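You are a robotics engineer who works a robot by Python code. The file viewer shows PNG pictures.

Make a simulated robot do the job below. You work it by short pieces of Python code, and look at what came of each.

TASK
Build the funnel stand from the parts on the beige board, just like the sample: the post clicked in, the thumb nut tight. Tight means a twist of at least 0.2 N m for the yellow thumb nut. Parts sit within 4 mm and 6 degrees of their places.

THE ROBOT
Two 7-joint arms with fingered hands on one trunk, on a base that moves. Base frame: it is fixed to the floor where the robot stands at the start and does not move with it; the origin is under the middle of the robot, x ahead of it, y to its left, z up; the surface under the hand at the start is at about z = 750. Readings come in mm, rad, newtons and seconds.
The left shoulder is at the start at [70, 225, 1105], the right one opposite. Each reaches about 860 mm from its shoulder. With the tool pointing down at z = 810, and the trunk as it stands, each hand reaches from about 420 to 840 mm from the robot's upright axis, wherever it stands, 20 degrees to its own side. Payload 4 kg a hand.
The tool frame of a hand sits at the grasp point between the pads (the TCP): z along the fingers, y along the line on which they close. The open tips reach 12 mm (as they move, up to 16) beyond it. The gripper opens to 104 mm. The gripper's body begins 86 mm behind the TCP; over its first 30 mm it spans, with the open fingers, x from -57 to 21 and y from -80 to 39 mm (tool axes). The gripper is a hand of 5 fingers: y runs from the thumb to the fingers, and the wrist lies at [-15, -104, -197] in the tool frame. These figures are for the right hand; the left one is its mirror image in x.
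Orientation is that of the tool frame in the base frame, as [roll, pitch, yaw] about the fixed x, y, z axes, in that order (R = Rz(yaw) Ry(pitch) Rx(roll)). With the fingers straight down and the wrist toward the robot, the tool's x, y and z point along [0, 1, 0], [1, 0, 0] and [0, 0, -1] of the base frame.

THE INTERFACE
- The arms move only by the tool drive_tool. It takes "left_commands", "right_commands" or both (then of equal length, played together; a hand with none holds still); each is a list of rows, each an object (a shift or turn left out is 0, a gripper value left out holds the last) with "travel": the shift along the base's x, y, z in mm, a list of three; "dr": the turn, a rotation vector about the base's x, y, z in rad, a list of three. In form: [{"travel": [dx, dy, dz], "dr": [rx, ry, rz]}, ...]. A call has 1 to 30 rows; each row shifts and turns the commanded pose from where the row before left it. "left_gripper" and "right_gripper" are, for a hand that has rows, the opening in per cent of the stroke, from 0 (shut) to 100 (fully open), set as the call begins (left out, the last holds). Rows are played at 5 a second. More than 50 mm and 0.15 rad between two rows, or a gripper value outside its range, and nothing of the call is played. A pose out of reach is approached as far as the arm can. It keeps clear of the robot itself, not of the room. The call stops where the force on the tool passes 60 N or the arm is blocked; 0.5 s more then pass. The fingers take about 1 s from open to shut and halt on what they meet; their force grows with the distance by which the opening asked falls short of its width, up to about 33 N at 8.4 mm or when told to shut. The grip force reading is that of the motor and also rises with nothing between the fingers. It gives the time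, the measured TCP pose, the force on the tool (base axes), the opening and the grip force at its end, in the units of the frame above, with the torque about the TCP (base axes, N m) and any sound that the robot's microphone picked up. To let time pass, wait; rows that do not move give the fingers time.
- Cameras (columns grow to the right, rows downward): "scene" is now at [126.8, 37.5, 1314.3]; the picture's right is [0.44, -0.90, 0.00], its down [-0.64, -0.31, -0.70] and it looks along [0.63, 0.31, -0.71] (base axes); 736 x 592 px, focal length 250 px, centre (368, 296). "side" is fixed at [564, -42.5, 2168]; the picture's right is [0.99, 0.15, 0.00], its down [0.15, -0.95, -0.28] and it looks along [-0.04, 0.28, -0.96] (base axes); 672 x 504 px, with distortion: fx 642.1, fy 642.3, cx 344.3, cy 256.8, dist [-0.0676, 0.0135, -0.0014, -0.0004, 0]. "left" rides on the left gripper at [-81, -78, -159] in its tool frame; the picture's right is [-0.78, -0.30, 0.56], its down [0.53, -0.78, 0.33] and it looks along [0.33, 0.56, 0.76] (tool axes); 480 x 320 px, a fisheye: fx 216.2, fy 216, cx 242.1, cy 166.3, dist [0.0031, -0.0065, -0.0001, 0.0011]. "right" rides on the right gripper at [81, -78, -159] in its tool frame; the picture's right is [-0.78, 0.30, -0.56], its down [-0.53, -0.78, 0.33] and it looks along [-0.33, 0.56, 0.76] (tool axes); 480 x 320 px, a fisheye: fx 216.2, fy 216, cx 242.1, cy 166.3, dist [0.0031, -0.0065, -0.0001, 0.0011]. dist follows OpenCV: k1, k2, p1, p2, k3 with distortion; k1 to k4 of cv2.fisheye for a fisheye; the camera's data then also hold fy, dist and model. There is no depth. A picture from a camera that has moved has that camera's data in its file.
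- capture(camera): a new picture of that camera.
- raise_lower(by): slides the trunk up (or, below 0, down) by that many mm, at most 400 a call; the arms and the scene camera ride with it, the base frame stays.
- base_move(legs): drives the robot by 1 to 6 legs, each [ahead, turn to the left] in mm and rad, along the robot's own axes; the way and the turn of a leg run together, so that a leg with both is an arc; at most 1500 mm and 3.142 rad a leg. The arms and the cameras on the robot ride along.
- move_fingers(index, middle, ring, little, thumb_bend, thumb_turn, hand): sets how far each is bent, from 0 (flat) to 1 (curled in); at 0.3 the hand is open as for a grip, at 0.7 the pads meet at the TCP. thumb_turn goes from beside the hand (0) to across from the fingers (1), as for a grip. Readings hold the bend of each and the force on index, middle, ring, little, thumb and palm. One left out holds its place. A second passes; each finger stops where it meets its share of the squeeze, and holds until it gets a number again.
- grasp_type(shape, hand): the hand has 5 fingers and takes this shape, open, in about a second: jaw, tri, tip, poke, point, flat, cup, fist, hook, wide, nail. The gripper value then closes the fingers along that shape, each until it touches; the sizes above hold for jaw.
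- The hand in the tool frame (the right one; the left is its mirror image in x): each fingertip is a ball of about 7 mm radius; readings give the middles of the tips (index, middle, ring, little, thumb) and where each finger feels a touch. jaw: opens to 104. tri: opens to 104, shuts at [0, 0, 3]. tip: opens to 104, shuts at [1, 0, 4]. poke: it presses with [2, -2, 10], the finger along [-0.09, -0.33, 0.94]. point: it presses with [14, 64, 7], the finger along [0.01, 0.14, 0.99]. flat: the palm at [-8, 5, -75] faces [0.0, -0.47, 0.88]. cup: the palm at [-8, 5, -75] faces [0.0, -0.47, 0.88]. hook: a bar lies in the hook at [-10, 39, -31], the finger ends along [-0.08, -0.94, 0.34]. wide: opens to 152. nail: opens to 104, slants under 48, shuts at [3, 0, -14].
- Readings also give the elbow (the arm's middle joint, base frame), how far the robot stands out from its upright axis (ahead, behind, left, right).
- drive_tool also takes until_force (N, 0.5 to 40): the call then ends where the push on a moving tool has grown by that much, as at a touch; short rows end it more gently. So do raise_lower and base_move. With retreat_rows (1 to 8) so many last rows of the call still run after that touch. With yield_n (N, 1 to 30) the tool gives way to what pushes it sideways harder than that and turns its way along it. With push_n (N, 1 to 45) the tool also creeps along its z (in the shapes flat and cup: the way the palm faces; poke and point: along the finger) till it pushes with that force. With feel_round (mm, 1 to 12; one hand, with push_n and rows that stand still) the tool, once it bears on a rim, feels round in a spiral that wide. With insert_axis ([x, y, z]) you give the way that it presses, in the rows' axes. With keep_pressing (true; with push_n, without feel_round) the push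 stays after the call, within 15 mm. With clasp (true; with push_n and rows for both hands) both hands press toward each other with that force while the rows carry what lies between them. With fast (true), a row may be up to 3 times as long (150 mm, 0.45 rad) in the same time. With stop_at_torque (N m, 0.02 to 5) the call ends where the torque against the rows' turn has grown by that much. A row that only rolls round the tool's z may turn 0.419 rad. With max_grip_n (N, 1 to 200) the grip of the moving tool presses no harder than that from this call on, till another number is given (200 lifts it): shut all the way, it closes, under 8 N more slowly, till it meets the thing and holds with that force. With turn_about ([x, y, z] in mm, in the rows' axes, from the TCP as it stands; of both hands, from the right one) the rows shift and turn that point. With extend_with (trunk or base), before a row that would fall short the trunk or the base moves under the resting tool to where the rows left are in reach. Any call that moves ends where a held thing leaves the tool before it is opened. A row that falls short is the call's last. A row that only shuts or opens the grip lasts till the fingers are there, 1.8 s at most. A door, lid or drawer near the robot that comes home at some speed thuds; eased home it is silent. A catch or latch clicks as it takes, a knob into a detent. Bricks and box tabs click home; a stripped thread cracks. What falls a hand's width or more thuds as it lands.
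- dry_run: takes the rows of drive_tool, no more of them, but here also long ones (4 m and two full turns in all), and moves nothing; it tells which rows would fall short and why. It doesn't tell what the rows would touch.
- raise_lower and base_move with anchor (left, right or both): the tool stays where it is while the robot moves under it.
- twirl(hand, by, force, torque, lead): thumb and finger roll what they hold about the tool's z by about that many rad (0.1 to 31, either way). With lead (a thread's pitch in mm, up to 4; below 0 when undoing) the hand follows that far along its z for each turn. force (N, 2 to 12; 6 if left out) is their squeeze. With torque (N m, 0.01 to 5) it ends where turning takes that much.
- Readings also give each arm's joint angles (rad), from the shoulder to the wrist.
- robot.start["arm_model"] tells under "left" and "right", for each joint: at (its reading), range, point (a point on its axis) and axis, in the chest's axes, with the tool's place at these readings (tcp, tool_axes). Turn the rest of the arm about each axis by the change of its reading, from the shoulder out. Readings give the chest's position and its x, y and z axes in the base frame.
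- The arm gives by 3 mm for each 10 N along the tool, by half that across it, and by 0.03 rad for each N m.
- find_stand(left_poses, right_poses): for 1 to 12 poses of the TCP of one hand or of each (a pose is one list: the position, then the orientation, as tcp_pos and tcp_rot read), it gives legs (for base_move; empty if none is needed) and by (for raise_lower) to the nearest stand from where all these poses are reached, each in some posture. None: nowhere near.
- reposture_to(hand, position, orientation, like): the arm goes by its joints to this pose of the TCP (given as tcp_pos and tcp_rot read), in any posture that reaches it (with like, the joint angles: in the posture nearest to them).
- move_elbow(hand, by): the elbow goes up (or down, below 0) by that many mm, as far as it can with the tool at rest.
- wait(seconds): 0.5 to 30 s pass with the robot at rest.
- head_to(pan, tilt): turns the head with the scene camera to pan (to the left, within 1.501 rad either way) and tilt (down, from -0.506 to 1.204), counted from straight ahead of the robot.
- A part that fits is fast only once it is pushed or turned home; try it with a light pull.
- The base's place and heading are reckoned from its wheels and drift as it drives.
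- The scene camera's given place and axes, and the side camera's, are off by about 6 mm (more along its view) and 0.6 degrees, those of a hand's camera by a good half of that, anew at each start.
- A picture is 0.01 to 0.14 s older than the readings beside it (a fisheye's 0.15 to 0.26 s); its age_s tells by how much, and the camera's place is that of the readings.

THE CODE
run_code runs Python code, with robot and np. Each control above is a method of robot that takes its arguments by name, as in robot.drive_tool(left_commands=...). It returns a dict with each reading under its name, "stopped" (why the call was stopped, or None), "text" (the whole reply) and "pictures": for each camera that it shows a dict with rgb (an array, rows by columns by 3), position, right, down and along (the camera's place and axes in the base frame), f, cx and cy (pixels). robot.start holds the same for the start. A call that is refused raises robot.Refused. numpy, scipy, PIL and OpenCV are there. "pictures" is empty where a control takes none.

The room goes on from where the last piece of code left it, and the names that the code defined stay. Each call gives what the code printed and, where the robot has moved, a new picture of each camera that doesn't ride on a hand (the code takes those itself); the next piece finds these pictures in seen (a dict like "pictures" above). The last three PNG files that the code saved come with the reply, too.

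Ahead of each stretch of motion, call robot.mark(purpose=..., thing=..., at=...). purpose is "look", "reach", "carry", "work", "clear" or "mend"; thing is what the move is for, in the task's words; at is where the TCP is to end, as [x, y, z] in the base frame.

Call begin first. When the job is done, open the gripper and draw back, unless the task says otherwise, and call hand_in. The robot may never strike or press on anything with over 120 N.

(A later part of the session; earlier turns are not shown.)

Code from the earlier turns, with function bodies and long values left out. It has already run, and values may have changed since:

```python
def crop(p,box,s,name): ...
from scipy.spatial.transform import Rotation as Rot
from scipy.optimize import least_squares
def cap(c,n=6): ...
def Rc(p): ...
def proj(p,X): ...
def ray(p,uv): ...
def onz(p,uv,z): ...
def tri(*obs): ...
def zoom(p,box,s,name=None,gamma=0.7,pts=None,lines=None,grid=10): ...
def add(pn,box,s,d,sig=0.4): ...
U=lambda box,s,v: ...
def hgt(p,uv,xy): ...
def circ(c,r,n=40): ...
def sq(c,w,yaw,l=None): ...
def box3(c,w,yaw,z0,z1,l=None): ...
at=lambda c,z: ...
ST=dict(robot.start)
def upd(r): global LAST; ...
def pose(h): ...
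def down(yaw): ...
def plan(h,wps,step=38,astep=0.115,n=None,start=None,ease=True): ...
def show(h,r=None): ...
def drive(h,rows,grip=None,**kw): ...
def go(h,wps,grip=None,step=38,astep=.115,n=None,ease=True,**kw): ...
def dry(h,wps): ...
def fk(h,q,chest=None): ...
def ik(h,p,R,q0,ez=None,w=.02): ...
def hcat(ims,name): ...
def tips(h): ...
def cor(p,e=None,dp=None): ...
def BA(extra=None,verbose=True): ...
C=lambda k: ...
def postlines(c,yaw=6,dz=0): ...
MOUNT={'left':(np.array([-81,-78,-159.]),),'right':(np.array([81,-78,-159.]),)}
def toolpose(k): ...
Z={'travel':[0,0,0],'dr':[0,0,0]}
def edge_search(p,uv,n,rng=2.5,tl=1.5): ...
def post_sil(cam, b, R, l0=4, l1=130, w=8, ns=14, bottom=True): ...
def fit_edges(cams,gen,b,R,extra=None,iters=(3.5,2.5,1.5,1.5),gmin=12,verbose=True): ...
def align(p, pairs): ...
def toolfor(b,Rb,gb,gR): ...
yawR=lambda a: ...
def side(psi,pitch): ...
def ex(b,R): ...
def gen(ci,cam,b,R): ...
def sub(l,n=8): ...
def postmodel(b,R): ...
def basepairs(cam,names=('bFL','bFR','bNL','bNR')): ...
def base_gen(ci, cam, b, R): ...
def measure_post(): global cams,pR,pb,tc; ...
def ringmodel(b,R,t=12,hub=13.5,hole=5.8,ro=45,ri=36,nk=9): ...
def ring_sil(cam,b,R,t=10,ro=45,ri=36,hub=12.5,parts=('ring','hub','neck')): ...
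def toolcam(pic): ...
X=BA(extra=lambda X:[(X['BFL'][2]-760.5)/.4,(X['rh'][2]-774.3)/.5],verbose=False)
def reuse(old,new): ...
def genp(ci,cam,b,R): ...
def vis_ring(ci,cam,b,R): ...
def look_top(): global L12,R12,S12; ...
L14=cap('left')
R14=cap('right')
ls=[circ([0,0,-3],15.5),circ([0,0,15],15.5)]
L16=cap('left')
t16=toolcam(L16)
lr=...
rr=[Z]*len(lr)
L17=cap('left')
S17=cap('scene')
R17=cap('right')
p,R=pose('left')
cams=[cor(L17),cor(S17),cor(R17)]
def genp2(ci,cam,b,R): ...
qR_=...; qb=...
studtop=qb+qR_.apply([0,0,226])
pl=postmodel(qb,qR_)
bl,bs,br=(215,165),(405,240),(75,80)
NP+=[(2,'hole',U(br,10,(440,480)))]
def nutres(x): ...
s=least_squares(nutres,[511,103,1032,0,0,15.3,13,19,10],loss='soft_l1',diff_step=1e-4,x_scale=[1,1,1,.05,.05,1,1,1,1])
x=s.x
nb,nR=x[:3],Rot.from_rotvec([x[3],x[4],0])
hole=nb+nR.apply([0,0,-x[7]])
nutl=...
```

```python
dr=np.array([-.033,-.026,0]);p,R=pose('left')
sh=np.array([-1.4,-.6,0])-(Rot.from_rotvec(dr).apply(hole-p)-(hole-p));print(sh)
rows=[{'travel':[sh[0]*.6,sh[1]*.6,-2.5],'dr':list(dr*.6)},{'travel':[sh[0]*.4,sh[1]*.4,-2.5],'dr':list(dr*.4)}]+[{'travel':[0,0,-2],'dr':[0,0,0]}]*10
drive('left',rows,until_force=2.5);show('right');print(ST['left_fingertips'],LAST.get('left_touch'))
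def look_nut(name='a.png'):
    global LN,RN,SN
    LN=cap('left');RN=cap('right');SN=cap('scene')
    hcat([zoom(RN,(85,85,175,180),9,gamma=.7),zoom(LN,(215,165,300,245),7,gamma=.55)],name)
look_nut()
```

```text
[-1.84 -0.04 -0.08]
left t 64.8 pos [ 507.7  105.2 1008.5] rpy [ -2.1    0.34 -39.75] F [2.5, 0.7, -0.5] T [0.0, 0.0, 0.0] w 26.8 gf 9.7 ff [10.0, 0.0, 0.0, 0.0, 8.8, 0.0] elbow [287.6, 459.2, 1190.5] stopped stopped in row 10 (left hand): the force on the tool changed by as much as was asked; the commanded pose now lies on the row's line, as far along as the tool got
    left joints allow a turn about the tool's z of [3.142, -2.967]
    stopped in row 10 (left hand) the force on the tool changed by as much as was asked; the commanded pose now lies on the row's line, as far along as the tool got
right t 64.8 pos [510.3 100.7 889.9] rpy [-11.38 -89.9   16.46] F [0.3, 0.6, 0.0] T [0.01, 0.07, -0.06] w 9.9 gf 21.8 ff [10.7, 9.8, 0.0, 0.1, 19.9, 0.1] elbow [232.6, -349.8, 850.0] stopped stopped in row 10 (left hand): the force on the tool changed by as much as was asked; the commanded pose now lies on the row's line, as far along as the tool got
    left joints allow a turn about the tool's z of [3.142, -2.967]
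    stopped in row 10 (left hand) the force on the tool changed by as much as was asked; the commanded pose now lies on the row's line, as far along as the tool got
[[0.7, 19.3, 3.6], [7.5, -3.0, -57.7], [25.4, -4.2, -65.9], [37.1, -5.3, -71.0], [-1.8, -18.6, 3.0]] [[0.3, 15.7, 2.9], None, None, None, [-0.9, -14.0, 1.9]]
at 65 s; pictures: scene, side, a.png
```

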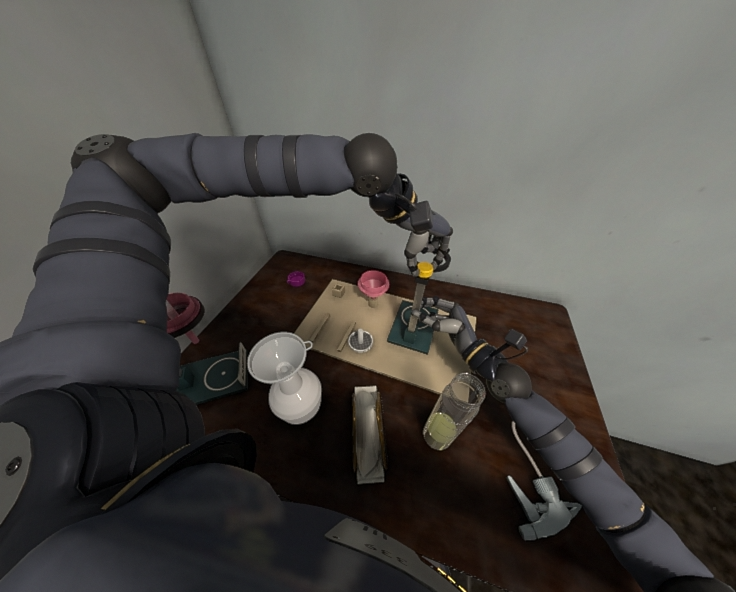

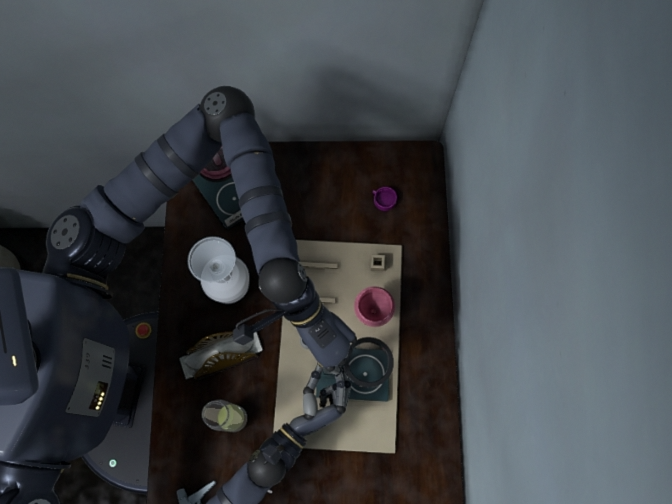

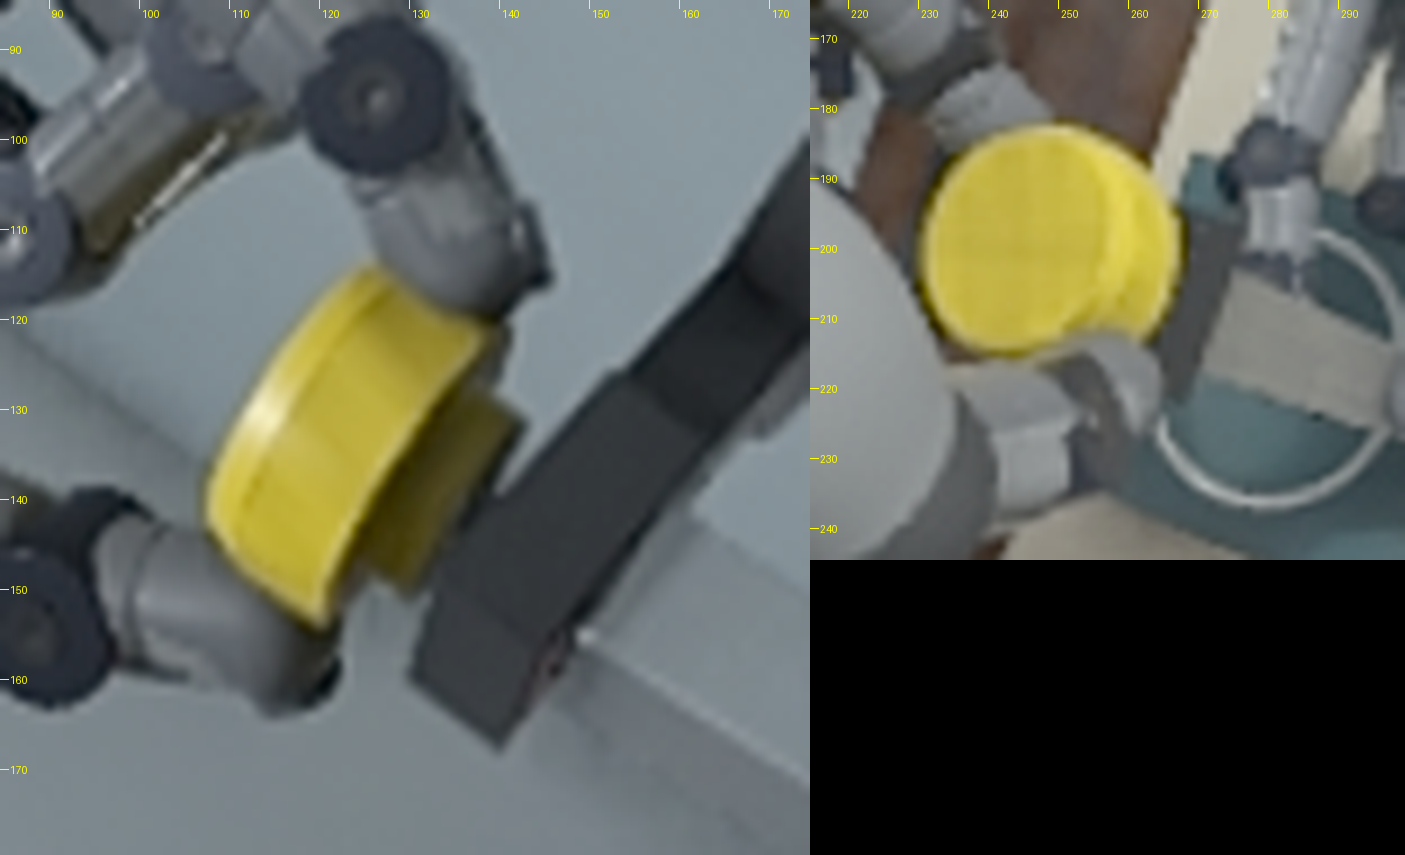

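```python
robot.mark(purpose='work',thing='thumb nut',at=[508.5,105,1004])
drive('left',[{'travel':[0.5,0.1,-1],'dr':[0,0,0]}]+[{'travel':[0,0,-1],'dr':[0,0,0]}]*4,until_force=4)
look_nut('a.png')
```

```text
left t 66.2 pos [ 508.3  103.7 1007.8] rpy [ -2.1    0.34 -39.75] F [0.5, 3.2, 2.0] T [0.03, 0.03, 0.01] w 26.8 gf 10.0 ff [8.7, 0.1, 0.0, 0.1, 9.6, 0.0] elbow [285.4, 460.9, 1191.4] stopped stopped in row 4 (left hand): the force on the tool changed by as much as was asked; the commanded pose now lies on the row's line, as far along as the tool got
    left joints allow a turn about the tool's z of [3.142, -2.967]
    stopped in row 4 (left hand) the force on the tool changed by as much as was asked; the commanded pose now lies on the row's line, as far along as the tool got
at 66 s; pictures: scene, side, a.png
```

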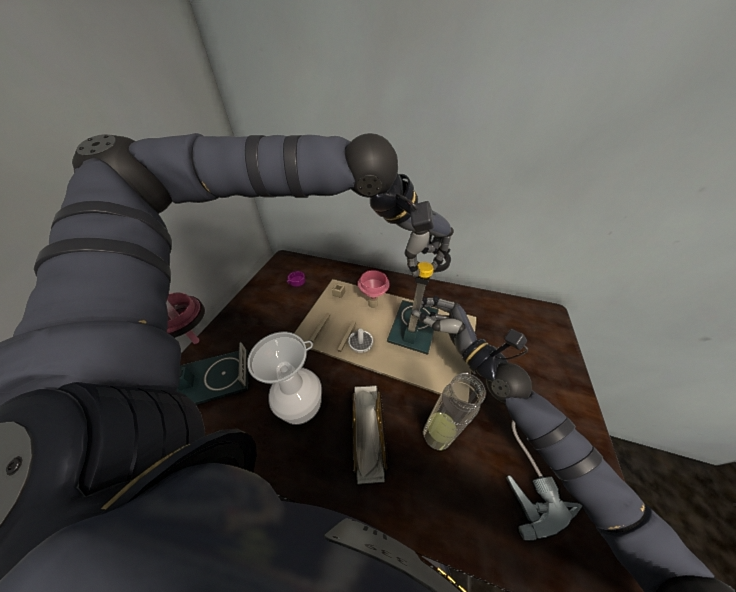

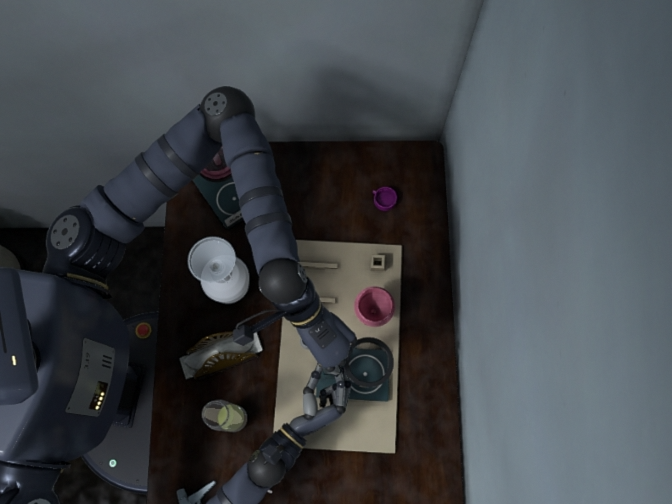

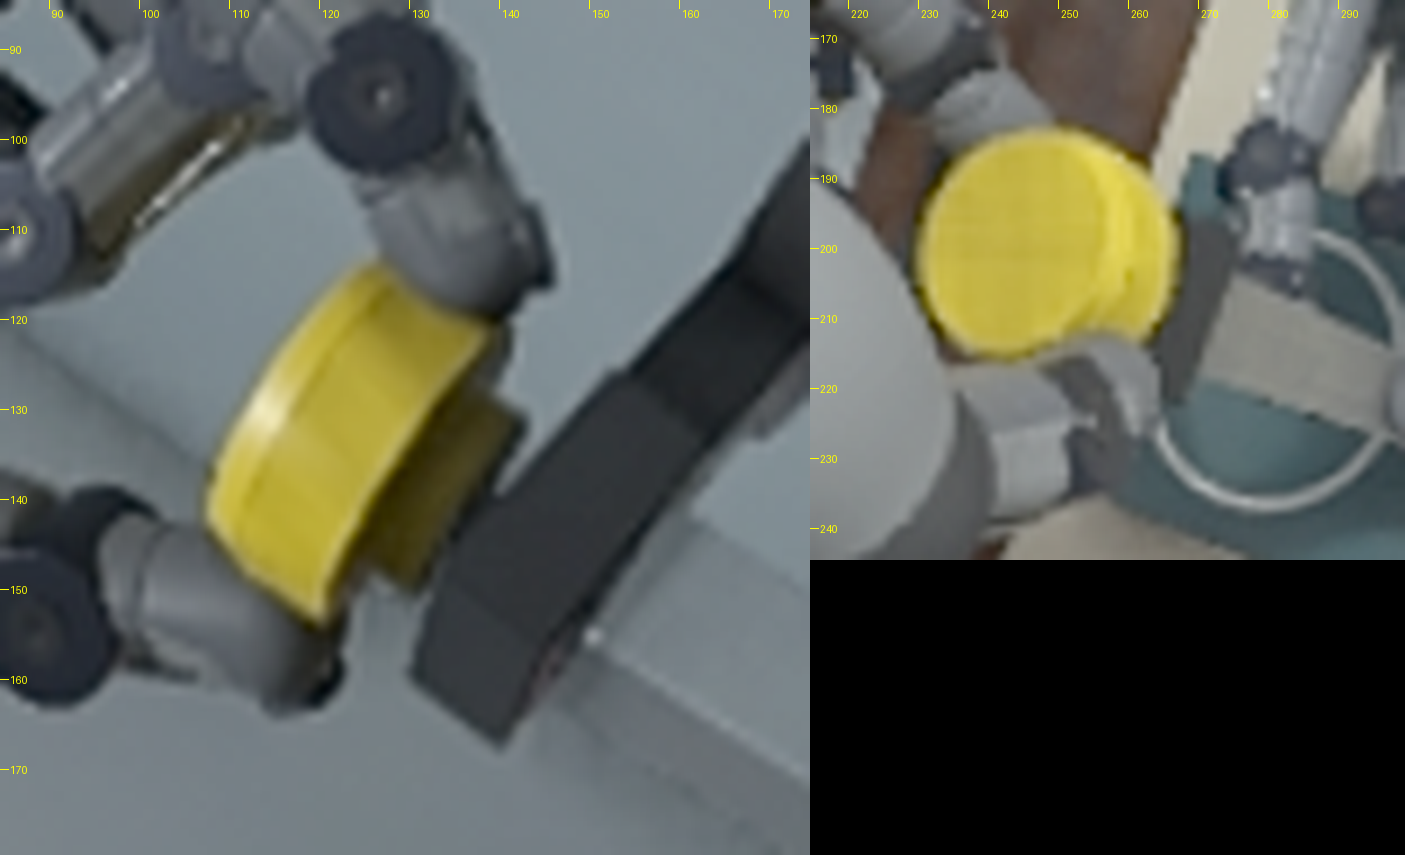

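```python
upd(robot.twirl(hand='left',by=12.6,force=8,torque=0.3,lead=1.5));show('left');show('right');print(LAST['text'][:300]);print(ST['left_fingertips'],LAST.get('left_touch'))
look_nut('a.png')
```

```text
left t 106.1 pos [ 508.6  103.9 1004.7] rpy [ -2.15   0.29 -39.81] F [0.4, -0.6, 1.1] T [0.0, -0.01, -0.02] w 34.8 gf 0.1 ff [0.0, 0.1, 0.0, 0.0, 0.0, 0.0] elbow [286.1, 458.7, 1187.9] stopped None
    fingers rolled 12.549
    strokes 20
right t 106.1 pos [510.6 100.6 890.1] rpy [-45.76 -89.84  50.83] F [1.2, -0.2, 0.7] T [-0.03, 0.03, -0.01] w 9.5 gf 22.7 ff [10.2, 9.9, 0.0, 0.0, 19.3, 0.0] elbow [231.5, -350.7, 850.0] stopped None
    fingers rolled 12.549
    strokes 20
t: 106.1
left_tcp_pos: [508.6, 103.9, 1004.7]
left_tcp_rot: [3.104, 0.005, 0.876]
left_force: [0.4, -0.6, 1.1]
left_ft_torque: [0.0, -0.01, -0.02]
left_gripper_width: 34.8
left_gripper_force: 0.1
left_shape: tip
left_bend: [0.57, 0.95, 0.98, 0.99, 0.57, 1.0]
left_finger forces: [0.0, 0.1, 0.0, 0.0, 
[[-0.9, 23.9, 3.7], [8.2, -3.5, -50.9], [25.1, -5.5, -59.9], [37.0, -7.2, -65.0], [-0.1, -23.8, 3.6]] None
at 106 s; pictures: scene, side, a.png
```

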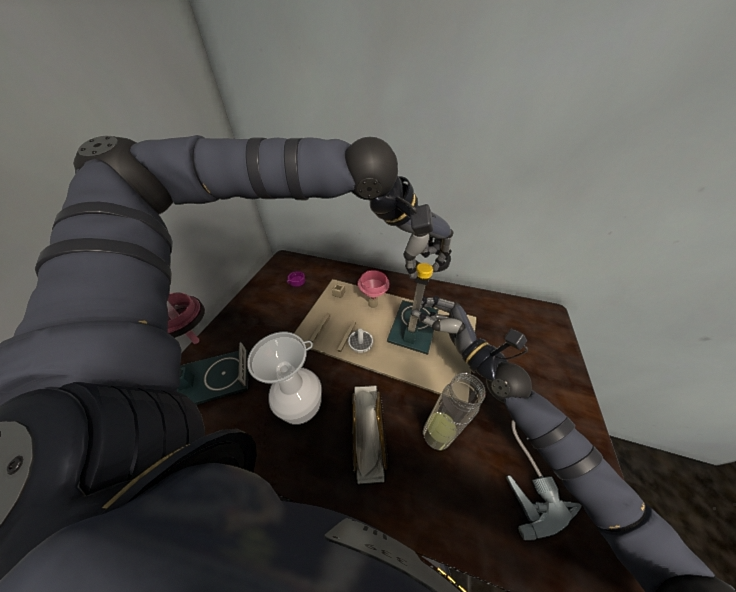

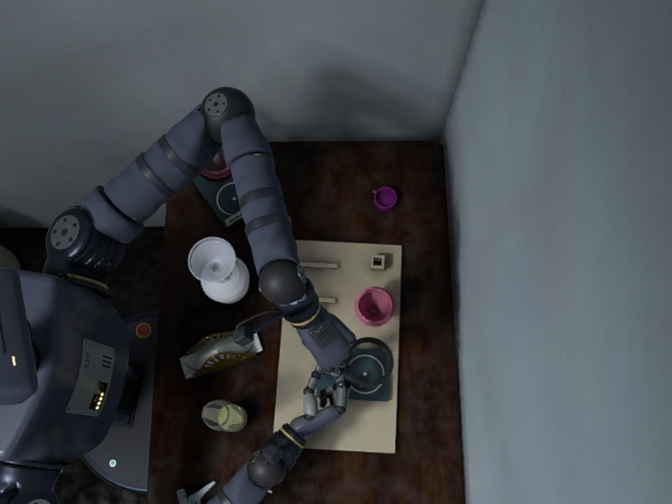

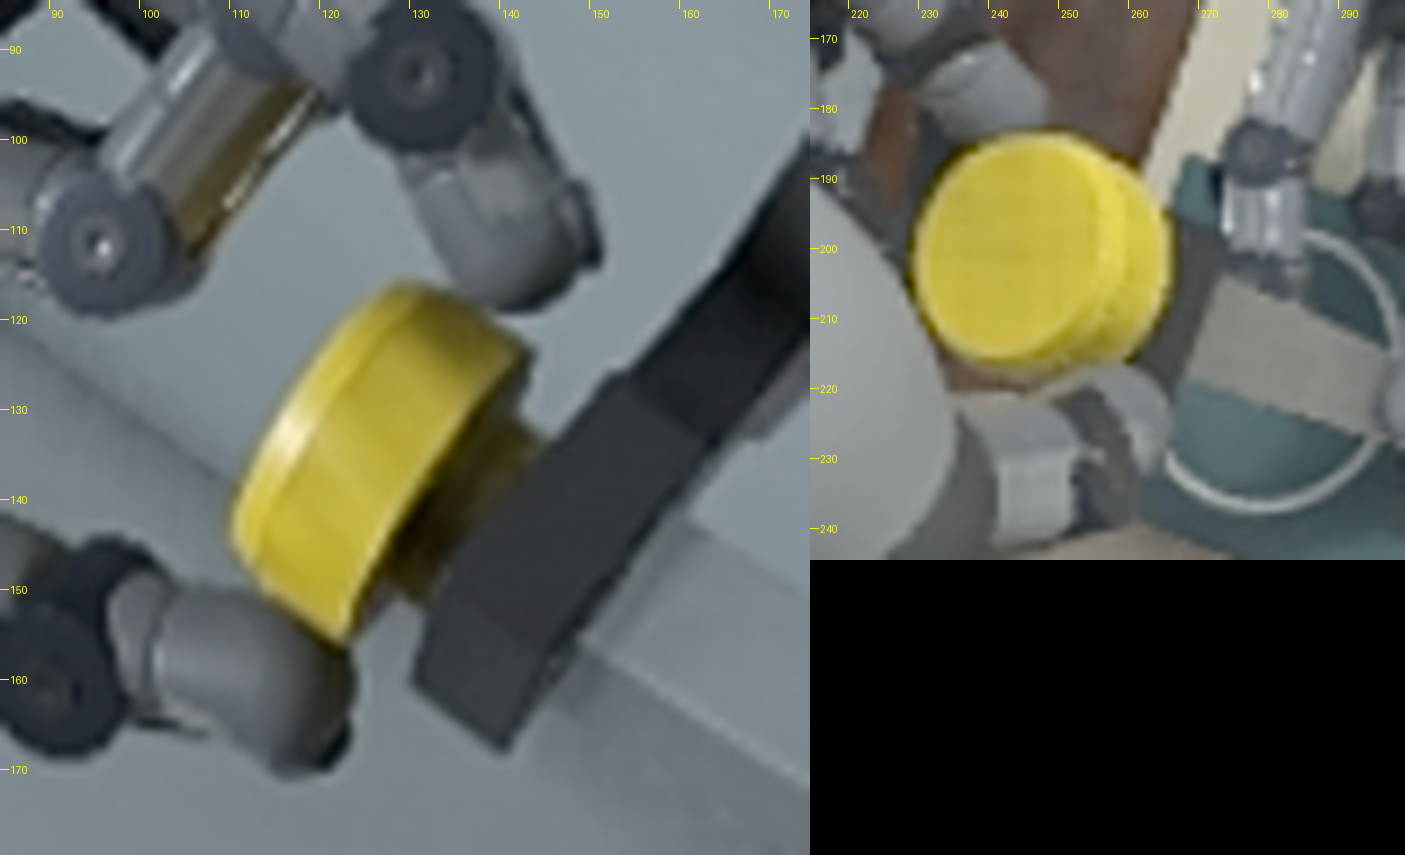

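```python
upd(robot.twirl(hand='left',by=14,force=8,torque=0.3,lead=1.5));show('left');show('right');print(LAST['text'][-700:]);print(ST['left_fingertips'],LAST.get('left_touch'))
look_nut('a.png')
zoom(RN,(90,20,260,190),6,'b.png',gamma=.7)
```

```text
left t 157.4 pos [ 510.8  105.6 1004.3] rpy [ -2.04   0.29 -44.56] F [0.8, 0.0, 0.3] T [-0.01, 0.0, 0.02] w 33.2 gf 0.1 ff [0.0, 0.0, 0.0, 0.0, 0.1, 0.1] elbow [291.5, 464.7, 1170.3] stopped the twist at the wrist rose to the torque asked for
    fingers rolled 10.315
    strokes 17
right t 157.4 pos [510.5 100.6 890. ] rpy [-45.76 -89.84  50.83] F [-0.2, -1.0, -0.5] T [0.01, -0.02, -0.01] w 9.4 gf 21.5 ff [10.2, 9.6, 0.1, 0.0, 19.8, 0.0] elbow [231.5, -350.7, 850.0] stopped the twist at the wrist rose to the torque asked for
    fingers rolled 10.315
    strokes 17
.2, 9.6, 0.1, 0.0, 19.8, 0.0]
right_fingertips: [[8.8, 11.3, 4.6], [-10.1, 12.5, 3.9], [-24.9, -4.3, -66.4], [-37.1, -6.4, -70.8], [0.6, -14.3, 2.4]]
right_touch: [[9.4, 6.7, 4.5], [-10.0, 7.2, 4.8], -, -, [-0.4, -9.0, 3.5]]
right_joint angles: [0.527, 0.436, -0.962, 1.754, -2.023, 0.147, -2.011]
right_elbow: [231.5, -350.7, 850.0]
trunk travel left (down, up): [-604.0, 336.0]
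robot x, y, heading: [2.0, 1.4, 0.004]
stands out: [568.0, 270.0, 530.0, 425.0]
chest position: [-0.2, 0.4, 1109.4]
chest axes: [[1.0, 0.0, -0.0003], [0.0, 1.0, -0.0001], [0.0003, 0.0001, 1.0]]
head pan, tilt: [0.454, 0.791]
fingers rolled: 10.315
strokes: 17
stopped: the twist at the wrist rose to the torque asked for
[[-0.1, 24.1, 4.0], [9.5, -3.9, -48.3], [25.5, -7.2, -56.8], [35.7, -7.9, -61.8], [-0.6, -25.1, 3.0]] None
at 157 s; pictures: scene, side, a.png, b.png
```

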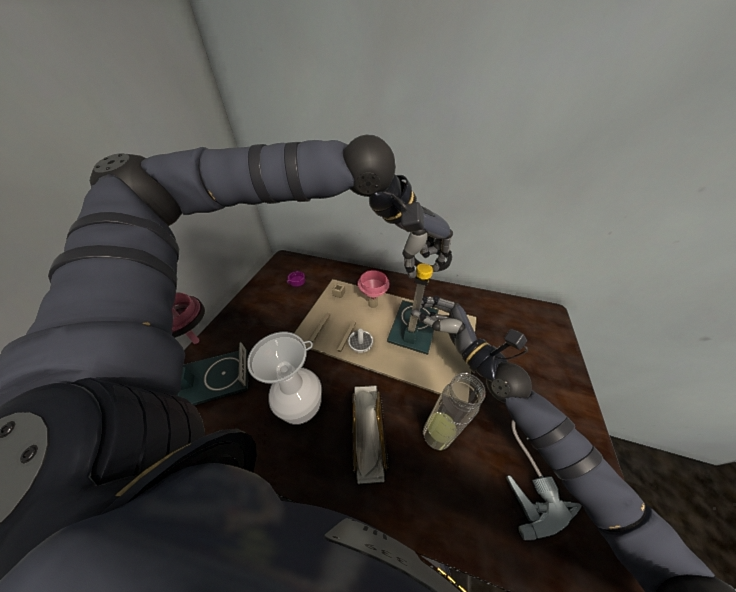

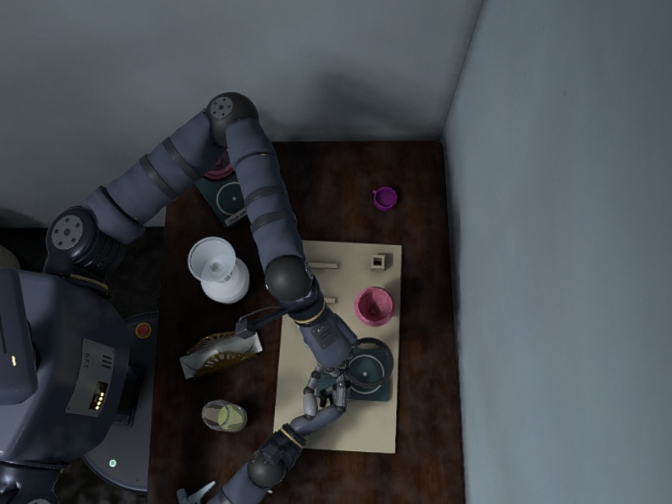

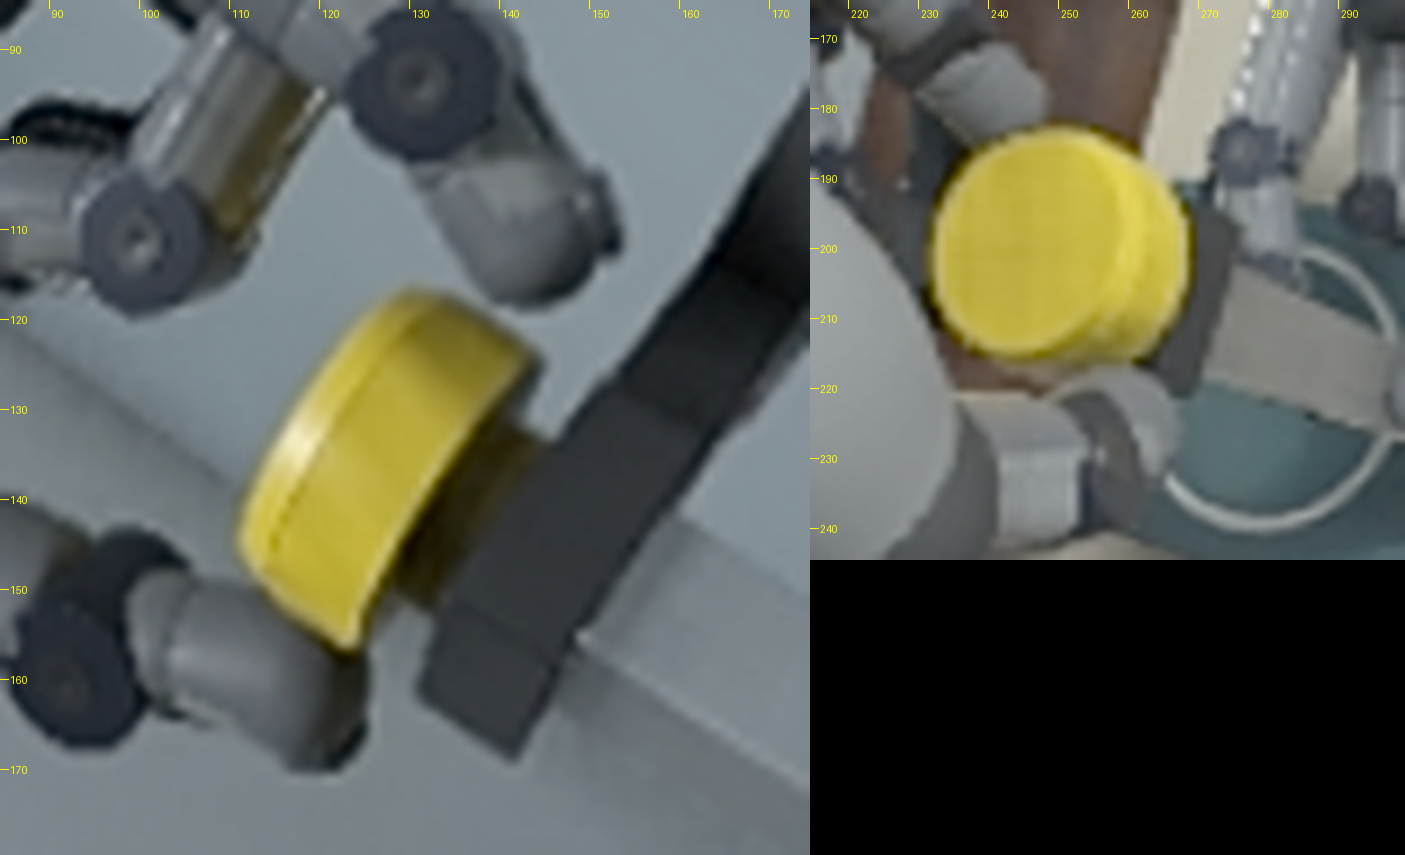

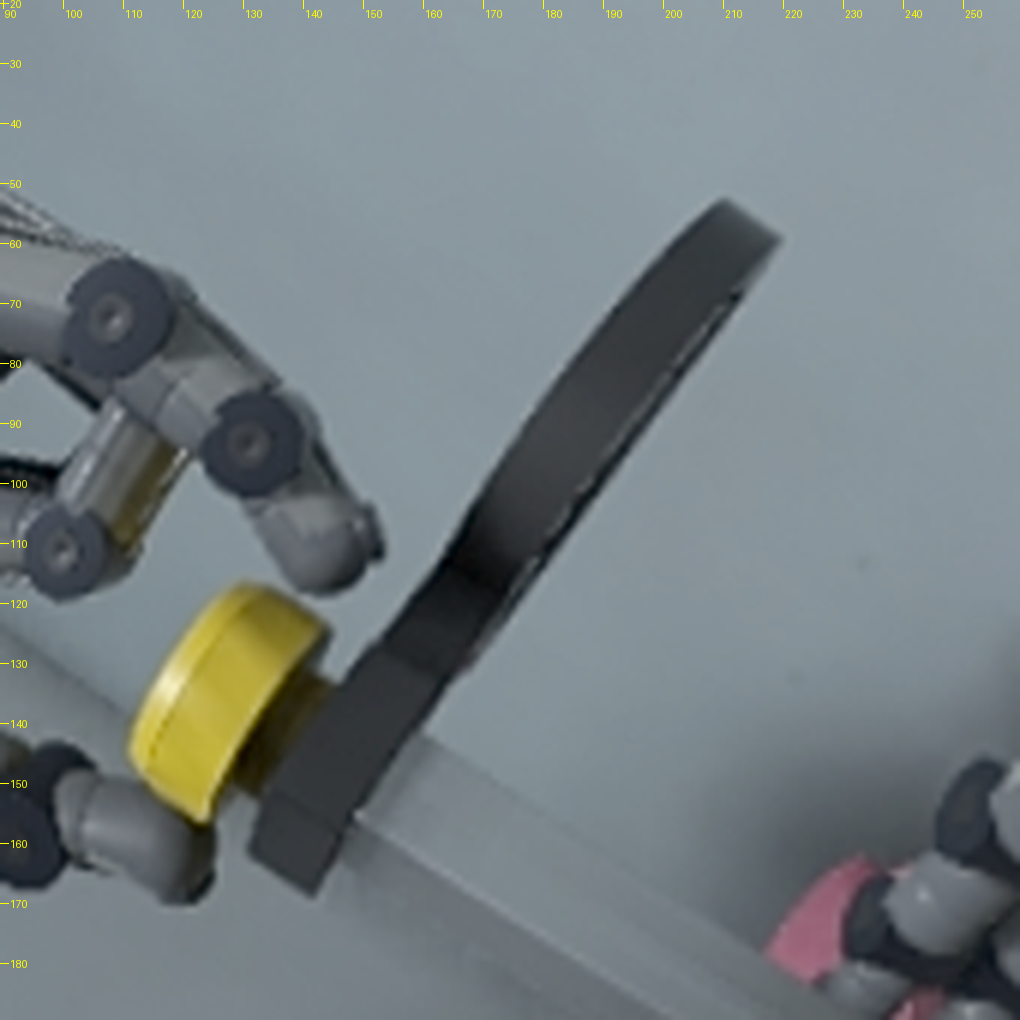

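```python
drive('left',[{'travel':[-1.4,-1.5,-1.2],'dr':[0,0,0]},Z,Z,Z],grip=0,max_grip_n=20);print(LAST.get('left_touch'))
drive('left',[{'travel':[0,0,0],'dr':[0,0,-0.025]}]*16,stop_at_torque=0.27);show('right');print(LAST.get('left_touch'))
```

```text
left t 158.8 pos [ 506.7  103.7 1003.5] rpy [ -1.92   0.29 -44.56] F [-2.2, -2.5, -0.6] T [0.01, -0.01, -0.1] w 23.3 gf 17.7 ff [20.6, 0.0, 0.0, 0.0, 18.3, 0.1] elbow [293.7, 466.4, 1169.3] stopped None
    left joints allow a turn about the tool's z of [3.142, -3.142]
[[1.7, 16.2, 4.5], None, None, None, [1.8, -15.0, 3.8]]
left t 162.8 pos [ 508.7  103.7 1004.3] rpy [ -1.87   0.23 -66.62] F [1.1, 2.0, 0.0] T [-0.04, -0.05, 0.22] w 23.3 gf 19.6 ff [18.2, 0.0, 0.0, 0.0, 18.2, 0.0] elbow [297.8, 459.4, 1147.3] stopped None
    left joints allow a turn about the tool's z of [2.618, -3.491]
right t 162.8 pos [510.5 100.5 890.1] rpy [-45.76 -89.84  50.83] F [-0.6, -0.6, 1.0] T [-0.02, -0.02, -0.02] w 9.3 gf 19.5 ff [9.6, 8.7, 0.0, 0.0, 19.2, 0.1] elbow [237.0, -351.5, 850.5] stopped None
    left joints allow a turn about the tool's z of [2.618, -3.491]
[[-1.7, 15.3, 3.8], None, None, None, [-4.1, -15.5, 2.9]]
at 163 s; pictures: scene, side
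```

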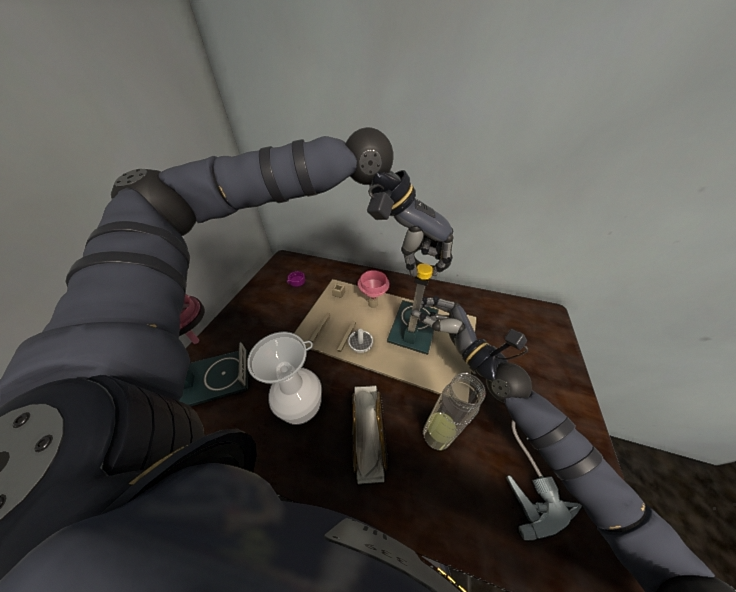

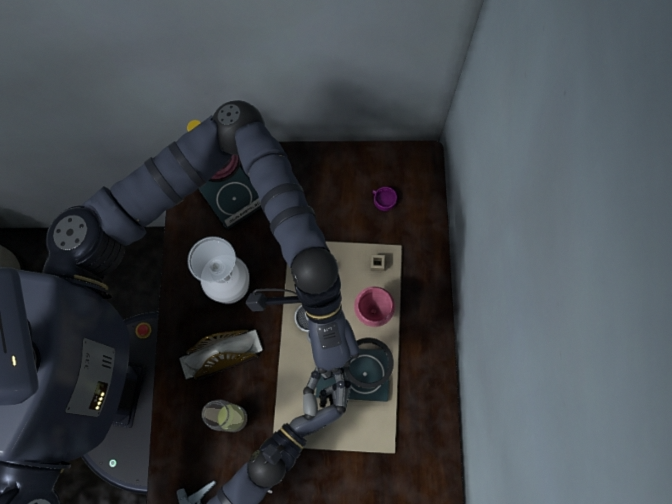

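```python
look_nut('b.png')
drive('left',[{'travel':[0,0,0],'dr':[0,0,-0.025]}]*16+[Z,Z],stop_at_torque=0.11);show('right');print(LAST.get('left_touch'),ST['left_fingertips'])
look_nut('a.png')
```

```text
left t 164.9 pos [ 509.2  103.3 1004.3] rpy [ -2.21   0.29 -76.02] F [-0.2, 0.5, -0.4] T [0.04, -0.03, 0.35] w 23.3 gf 19.9 ff [19.7, 0.0, 0.0, 0.0, 20.4, 0.0] elbow [304.7, 455.7, 1142.7] stopped stopped in row 8 (left hand): the torque grew by the amount asked; the commanded pose is now the measured one
    left joints allow a turn about the tool's z of [2.443, -3.665]
    stopped in row 8 (left hand) the torque grew by the amount asked; the commanded pose is now the measured one
right t 164.9 pos [510.5 100.5 890.1] rpy [-45.76 -89.84  50.83] F [0.8, -0.5, -0.7] T [-0.01, 0.0, 0.0] w 9.3 gf 19.7 ff [10.1, 9.1, 0.0, 0.0, 18.7, 0.1] elbow [232.8, -349.5, 848.4] stopped stopped in row 8 (left hand): the torque grew by the amount asked; the commanded pose is now the measured one
    left joints allow a turn about the tool's z of [2.443, -3.665]
    stopped in row 8 (left hand) the torque grew by the amount asked; the commanded pose is now the measured one
[[-3.5, 14.9, 4.5], None, None, None, [-3.7, -14.8, 2.9]] [[-2.3, 19.1, 3.5], [8.0, -2.1, -58.9], [25.4, -5.0, -66.3], [36.8, -5.8, -69.6], [-5.1, -19.0, 2.9]]
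at 165 s; pictures: scene, side, b.png, a.png
```

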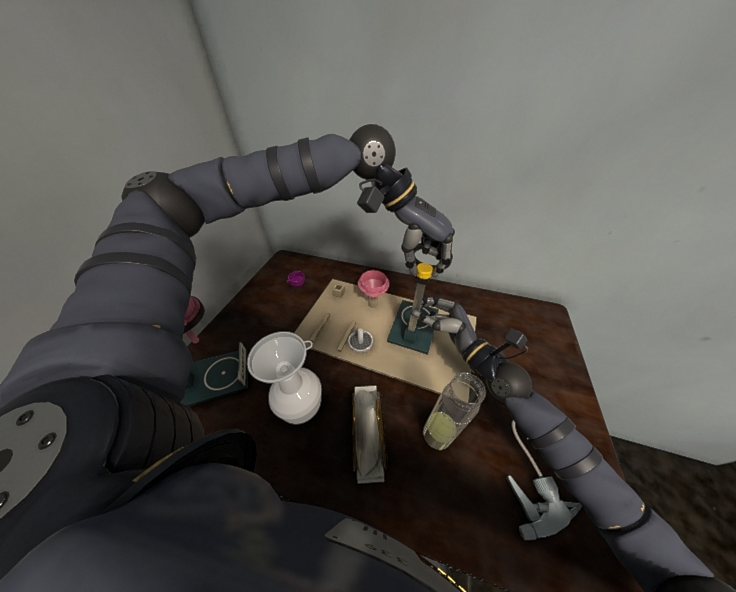

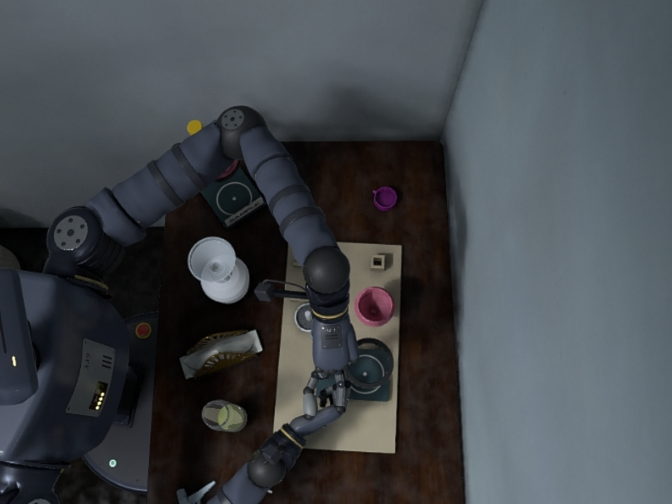

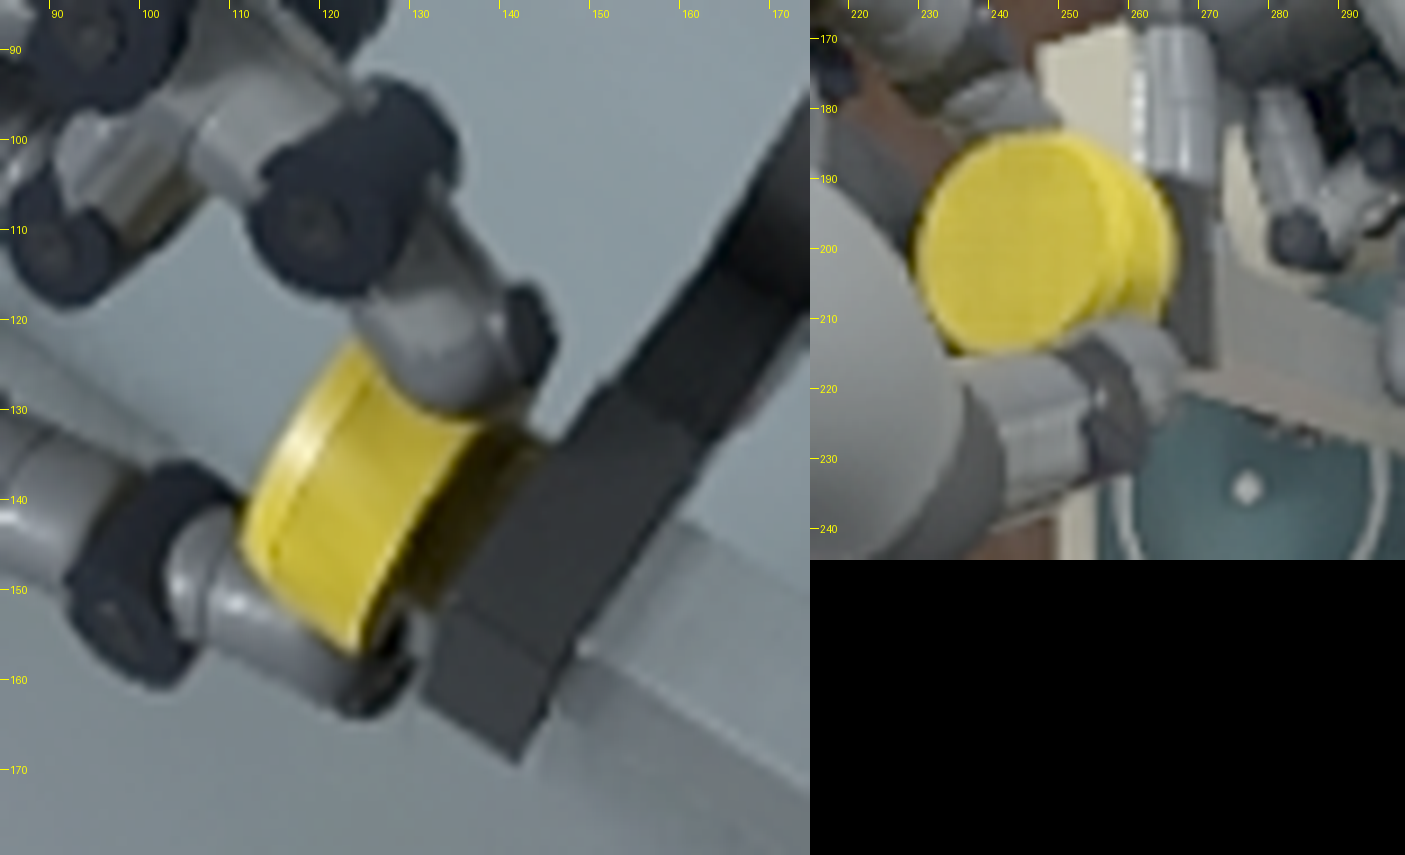

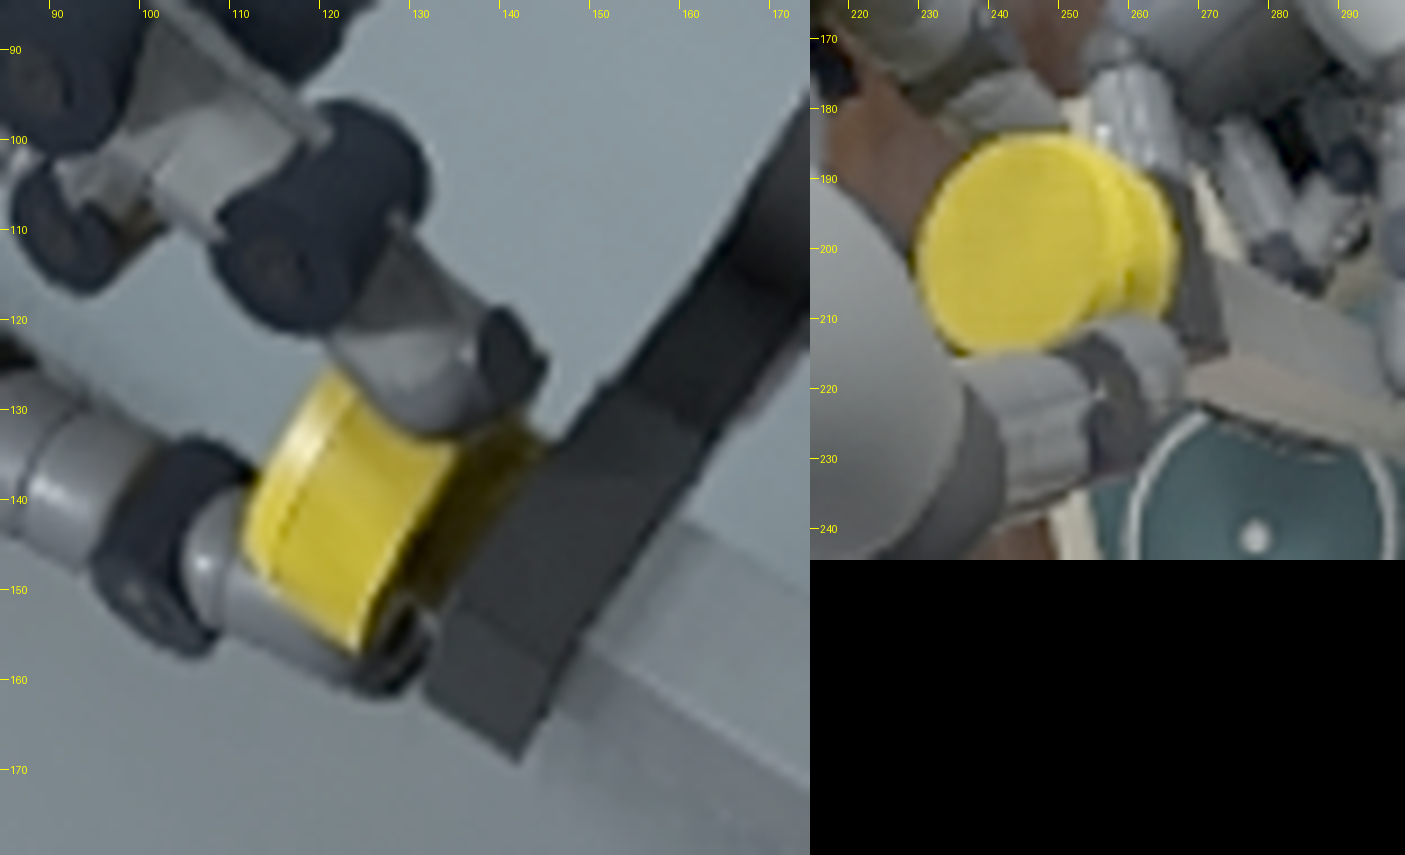

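```python
def funmodel(c,r=35,hf=17,rf=41,tf=3,L=100):
    c=np.array(c,float);return [circ(c,r),circ(c-[0,0,hf],r),circ(c-[0,0,hf],rf),circ(c-[0,0,hf+tf],rf),np.array([c,c-[0,0,L]])]
ls=funmodel(X['fun'])
hcat([zoom(C('R7'),(180,175,245,235),11,gamma=.8,lines=ls),zoom(C('L5'),(185,225,255,280),9,gamma=.7,lines=ls)],'a.png')
hcat([zoom(cor(L14),(265,95,400,240),5,gamma=.7,lines=ls),zoom(C('L7'),(240,240,390,320),4,gamma=.7,lines=ls)],'b.png')
def sievemodel(c,hr=6,h=40,r=31,t=10):
    c=np.array(c,float);return [circ(c,hr),circ(c-[0,0,h],r),circ(c-[0,0,h+t],r-2),np.array([c,c-[0,0,h+t]])]
ls=sievemodel(X['sv'])
hcat([zoom(cor(R14),(210,255,275,310),10,gamma=.8,lines=ls),zoom(C('L2'),(395,235,445,295),10,gamma=.7,lines=ls)],'c.png')
```

```text
at 165 s; pictures: a.png, b.png, c.png
```

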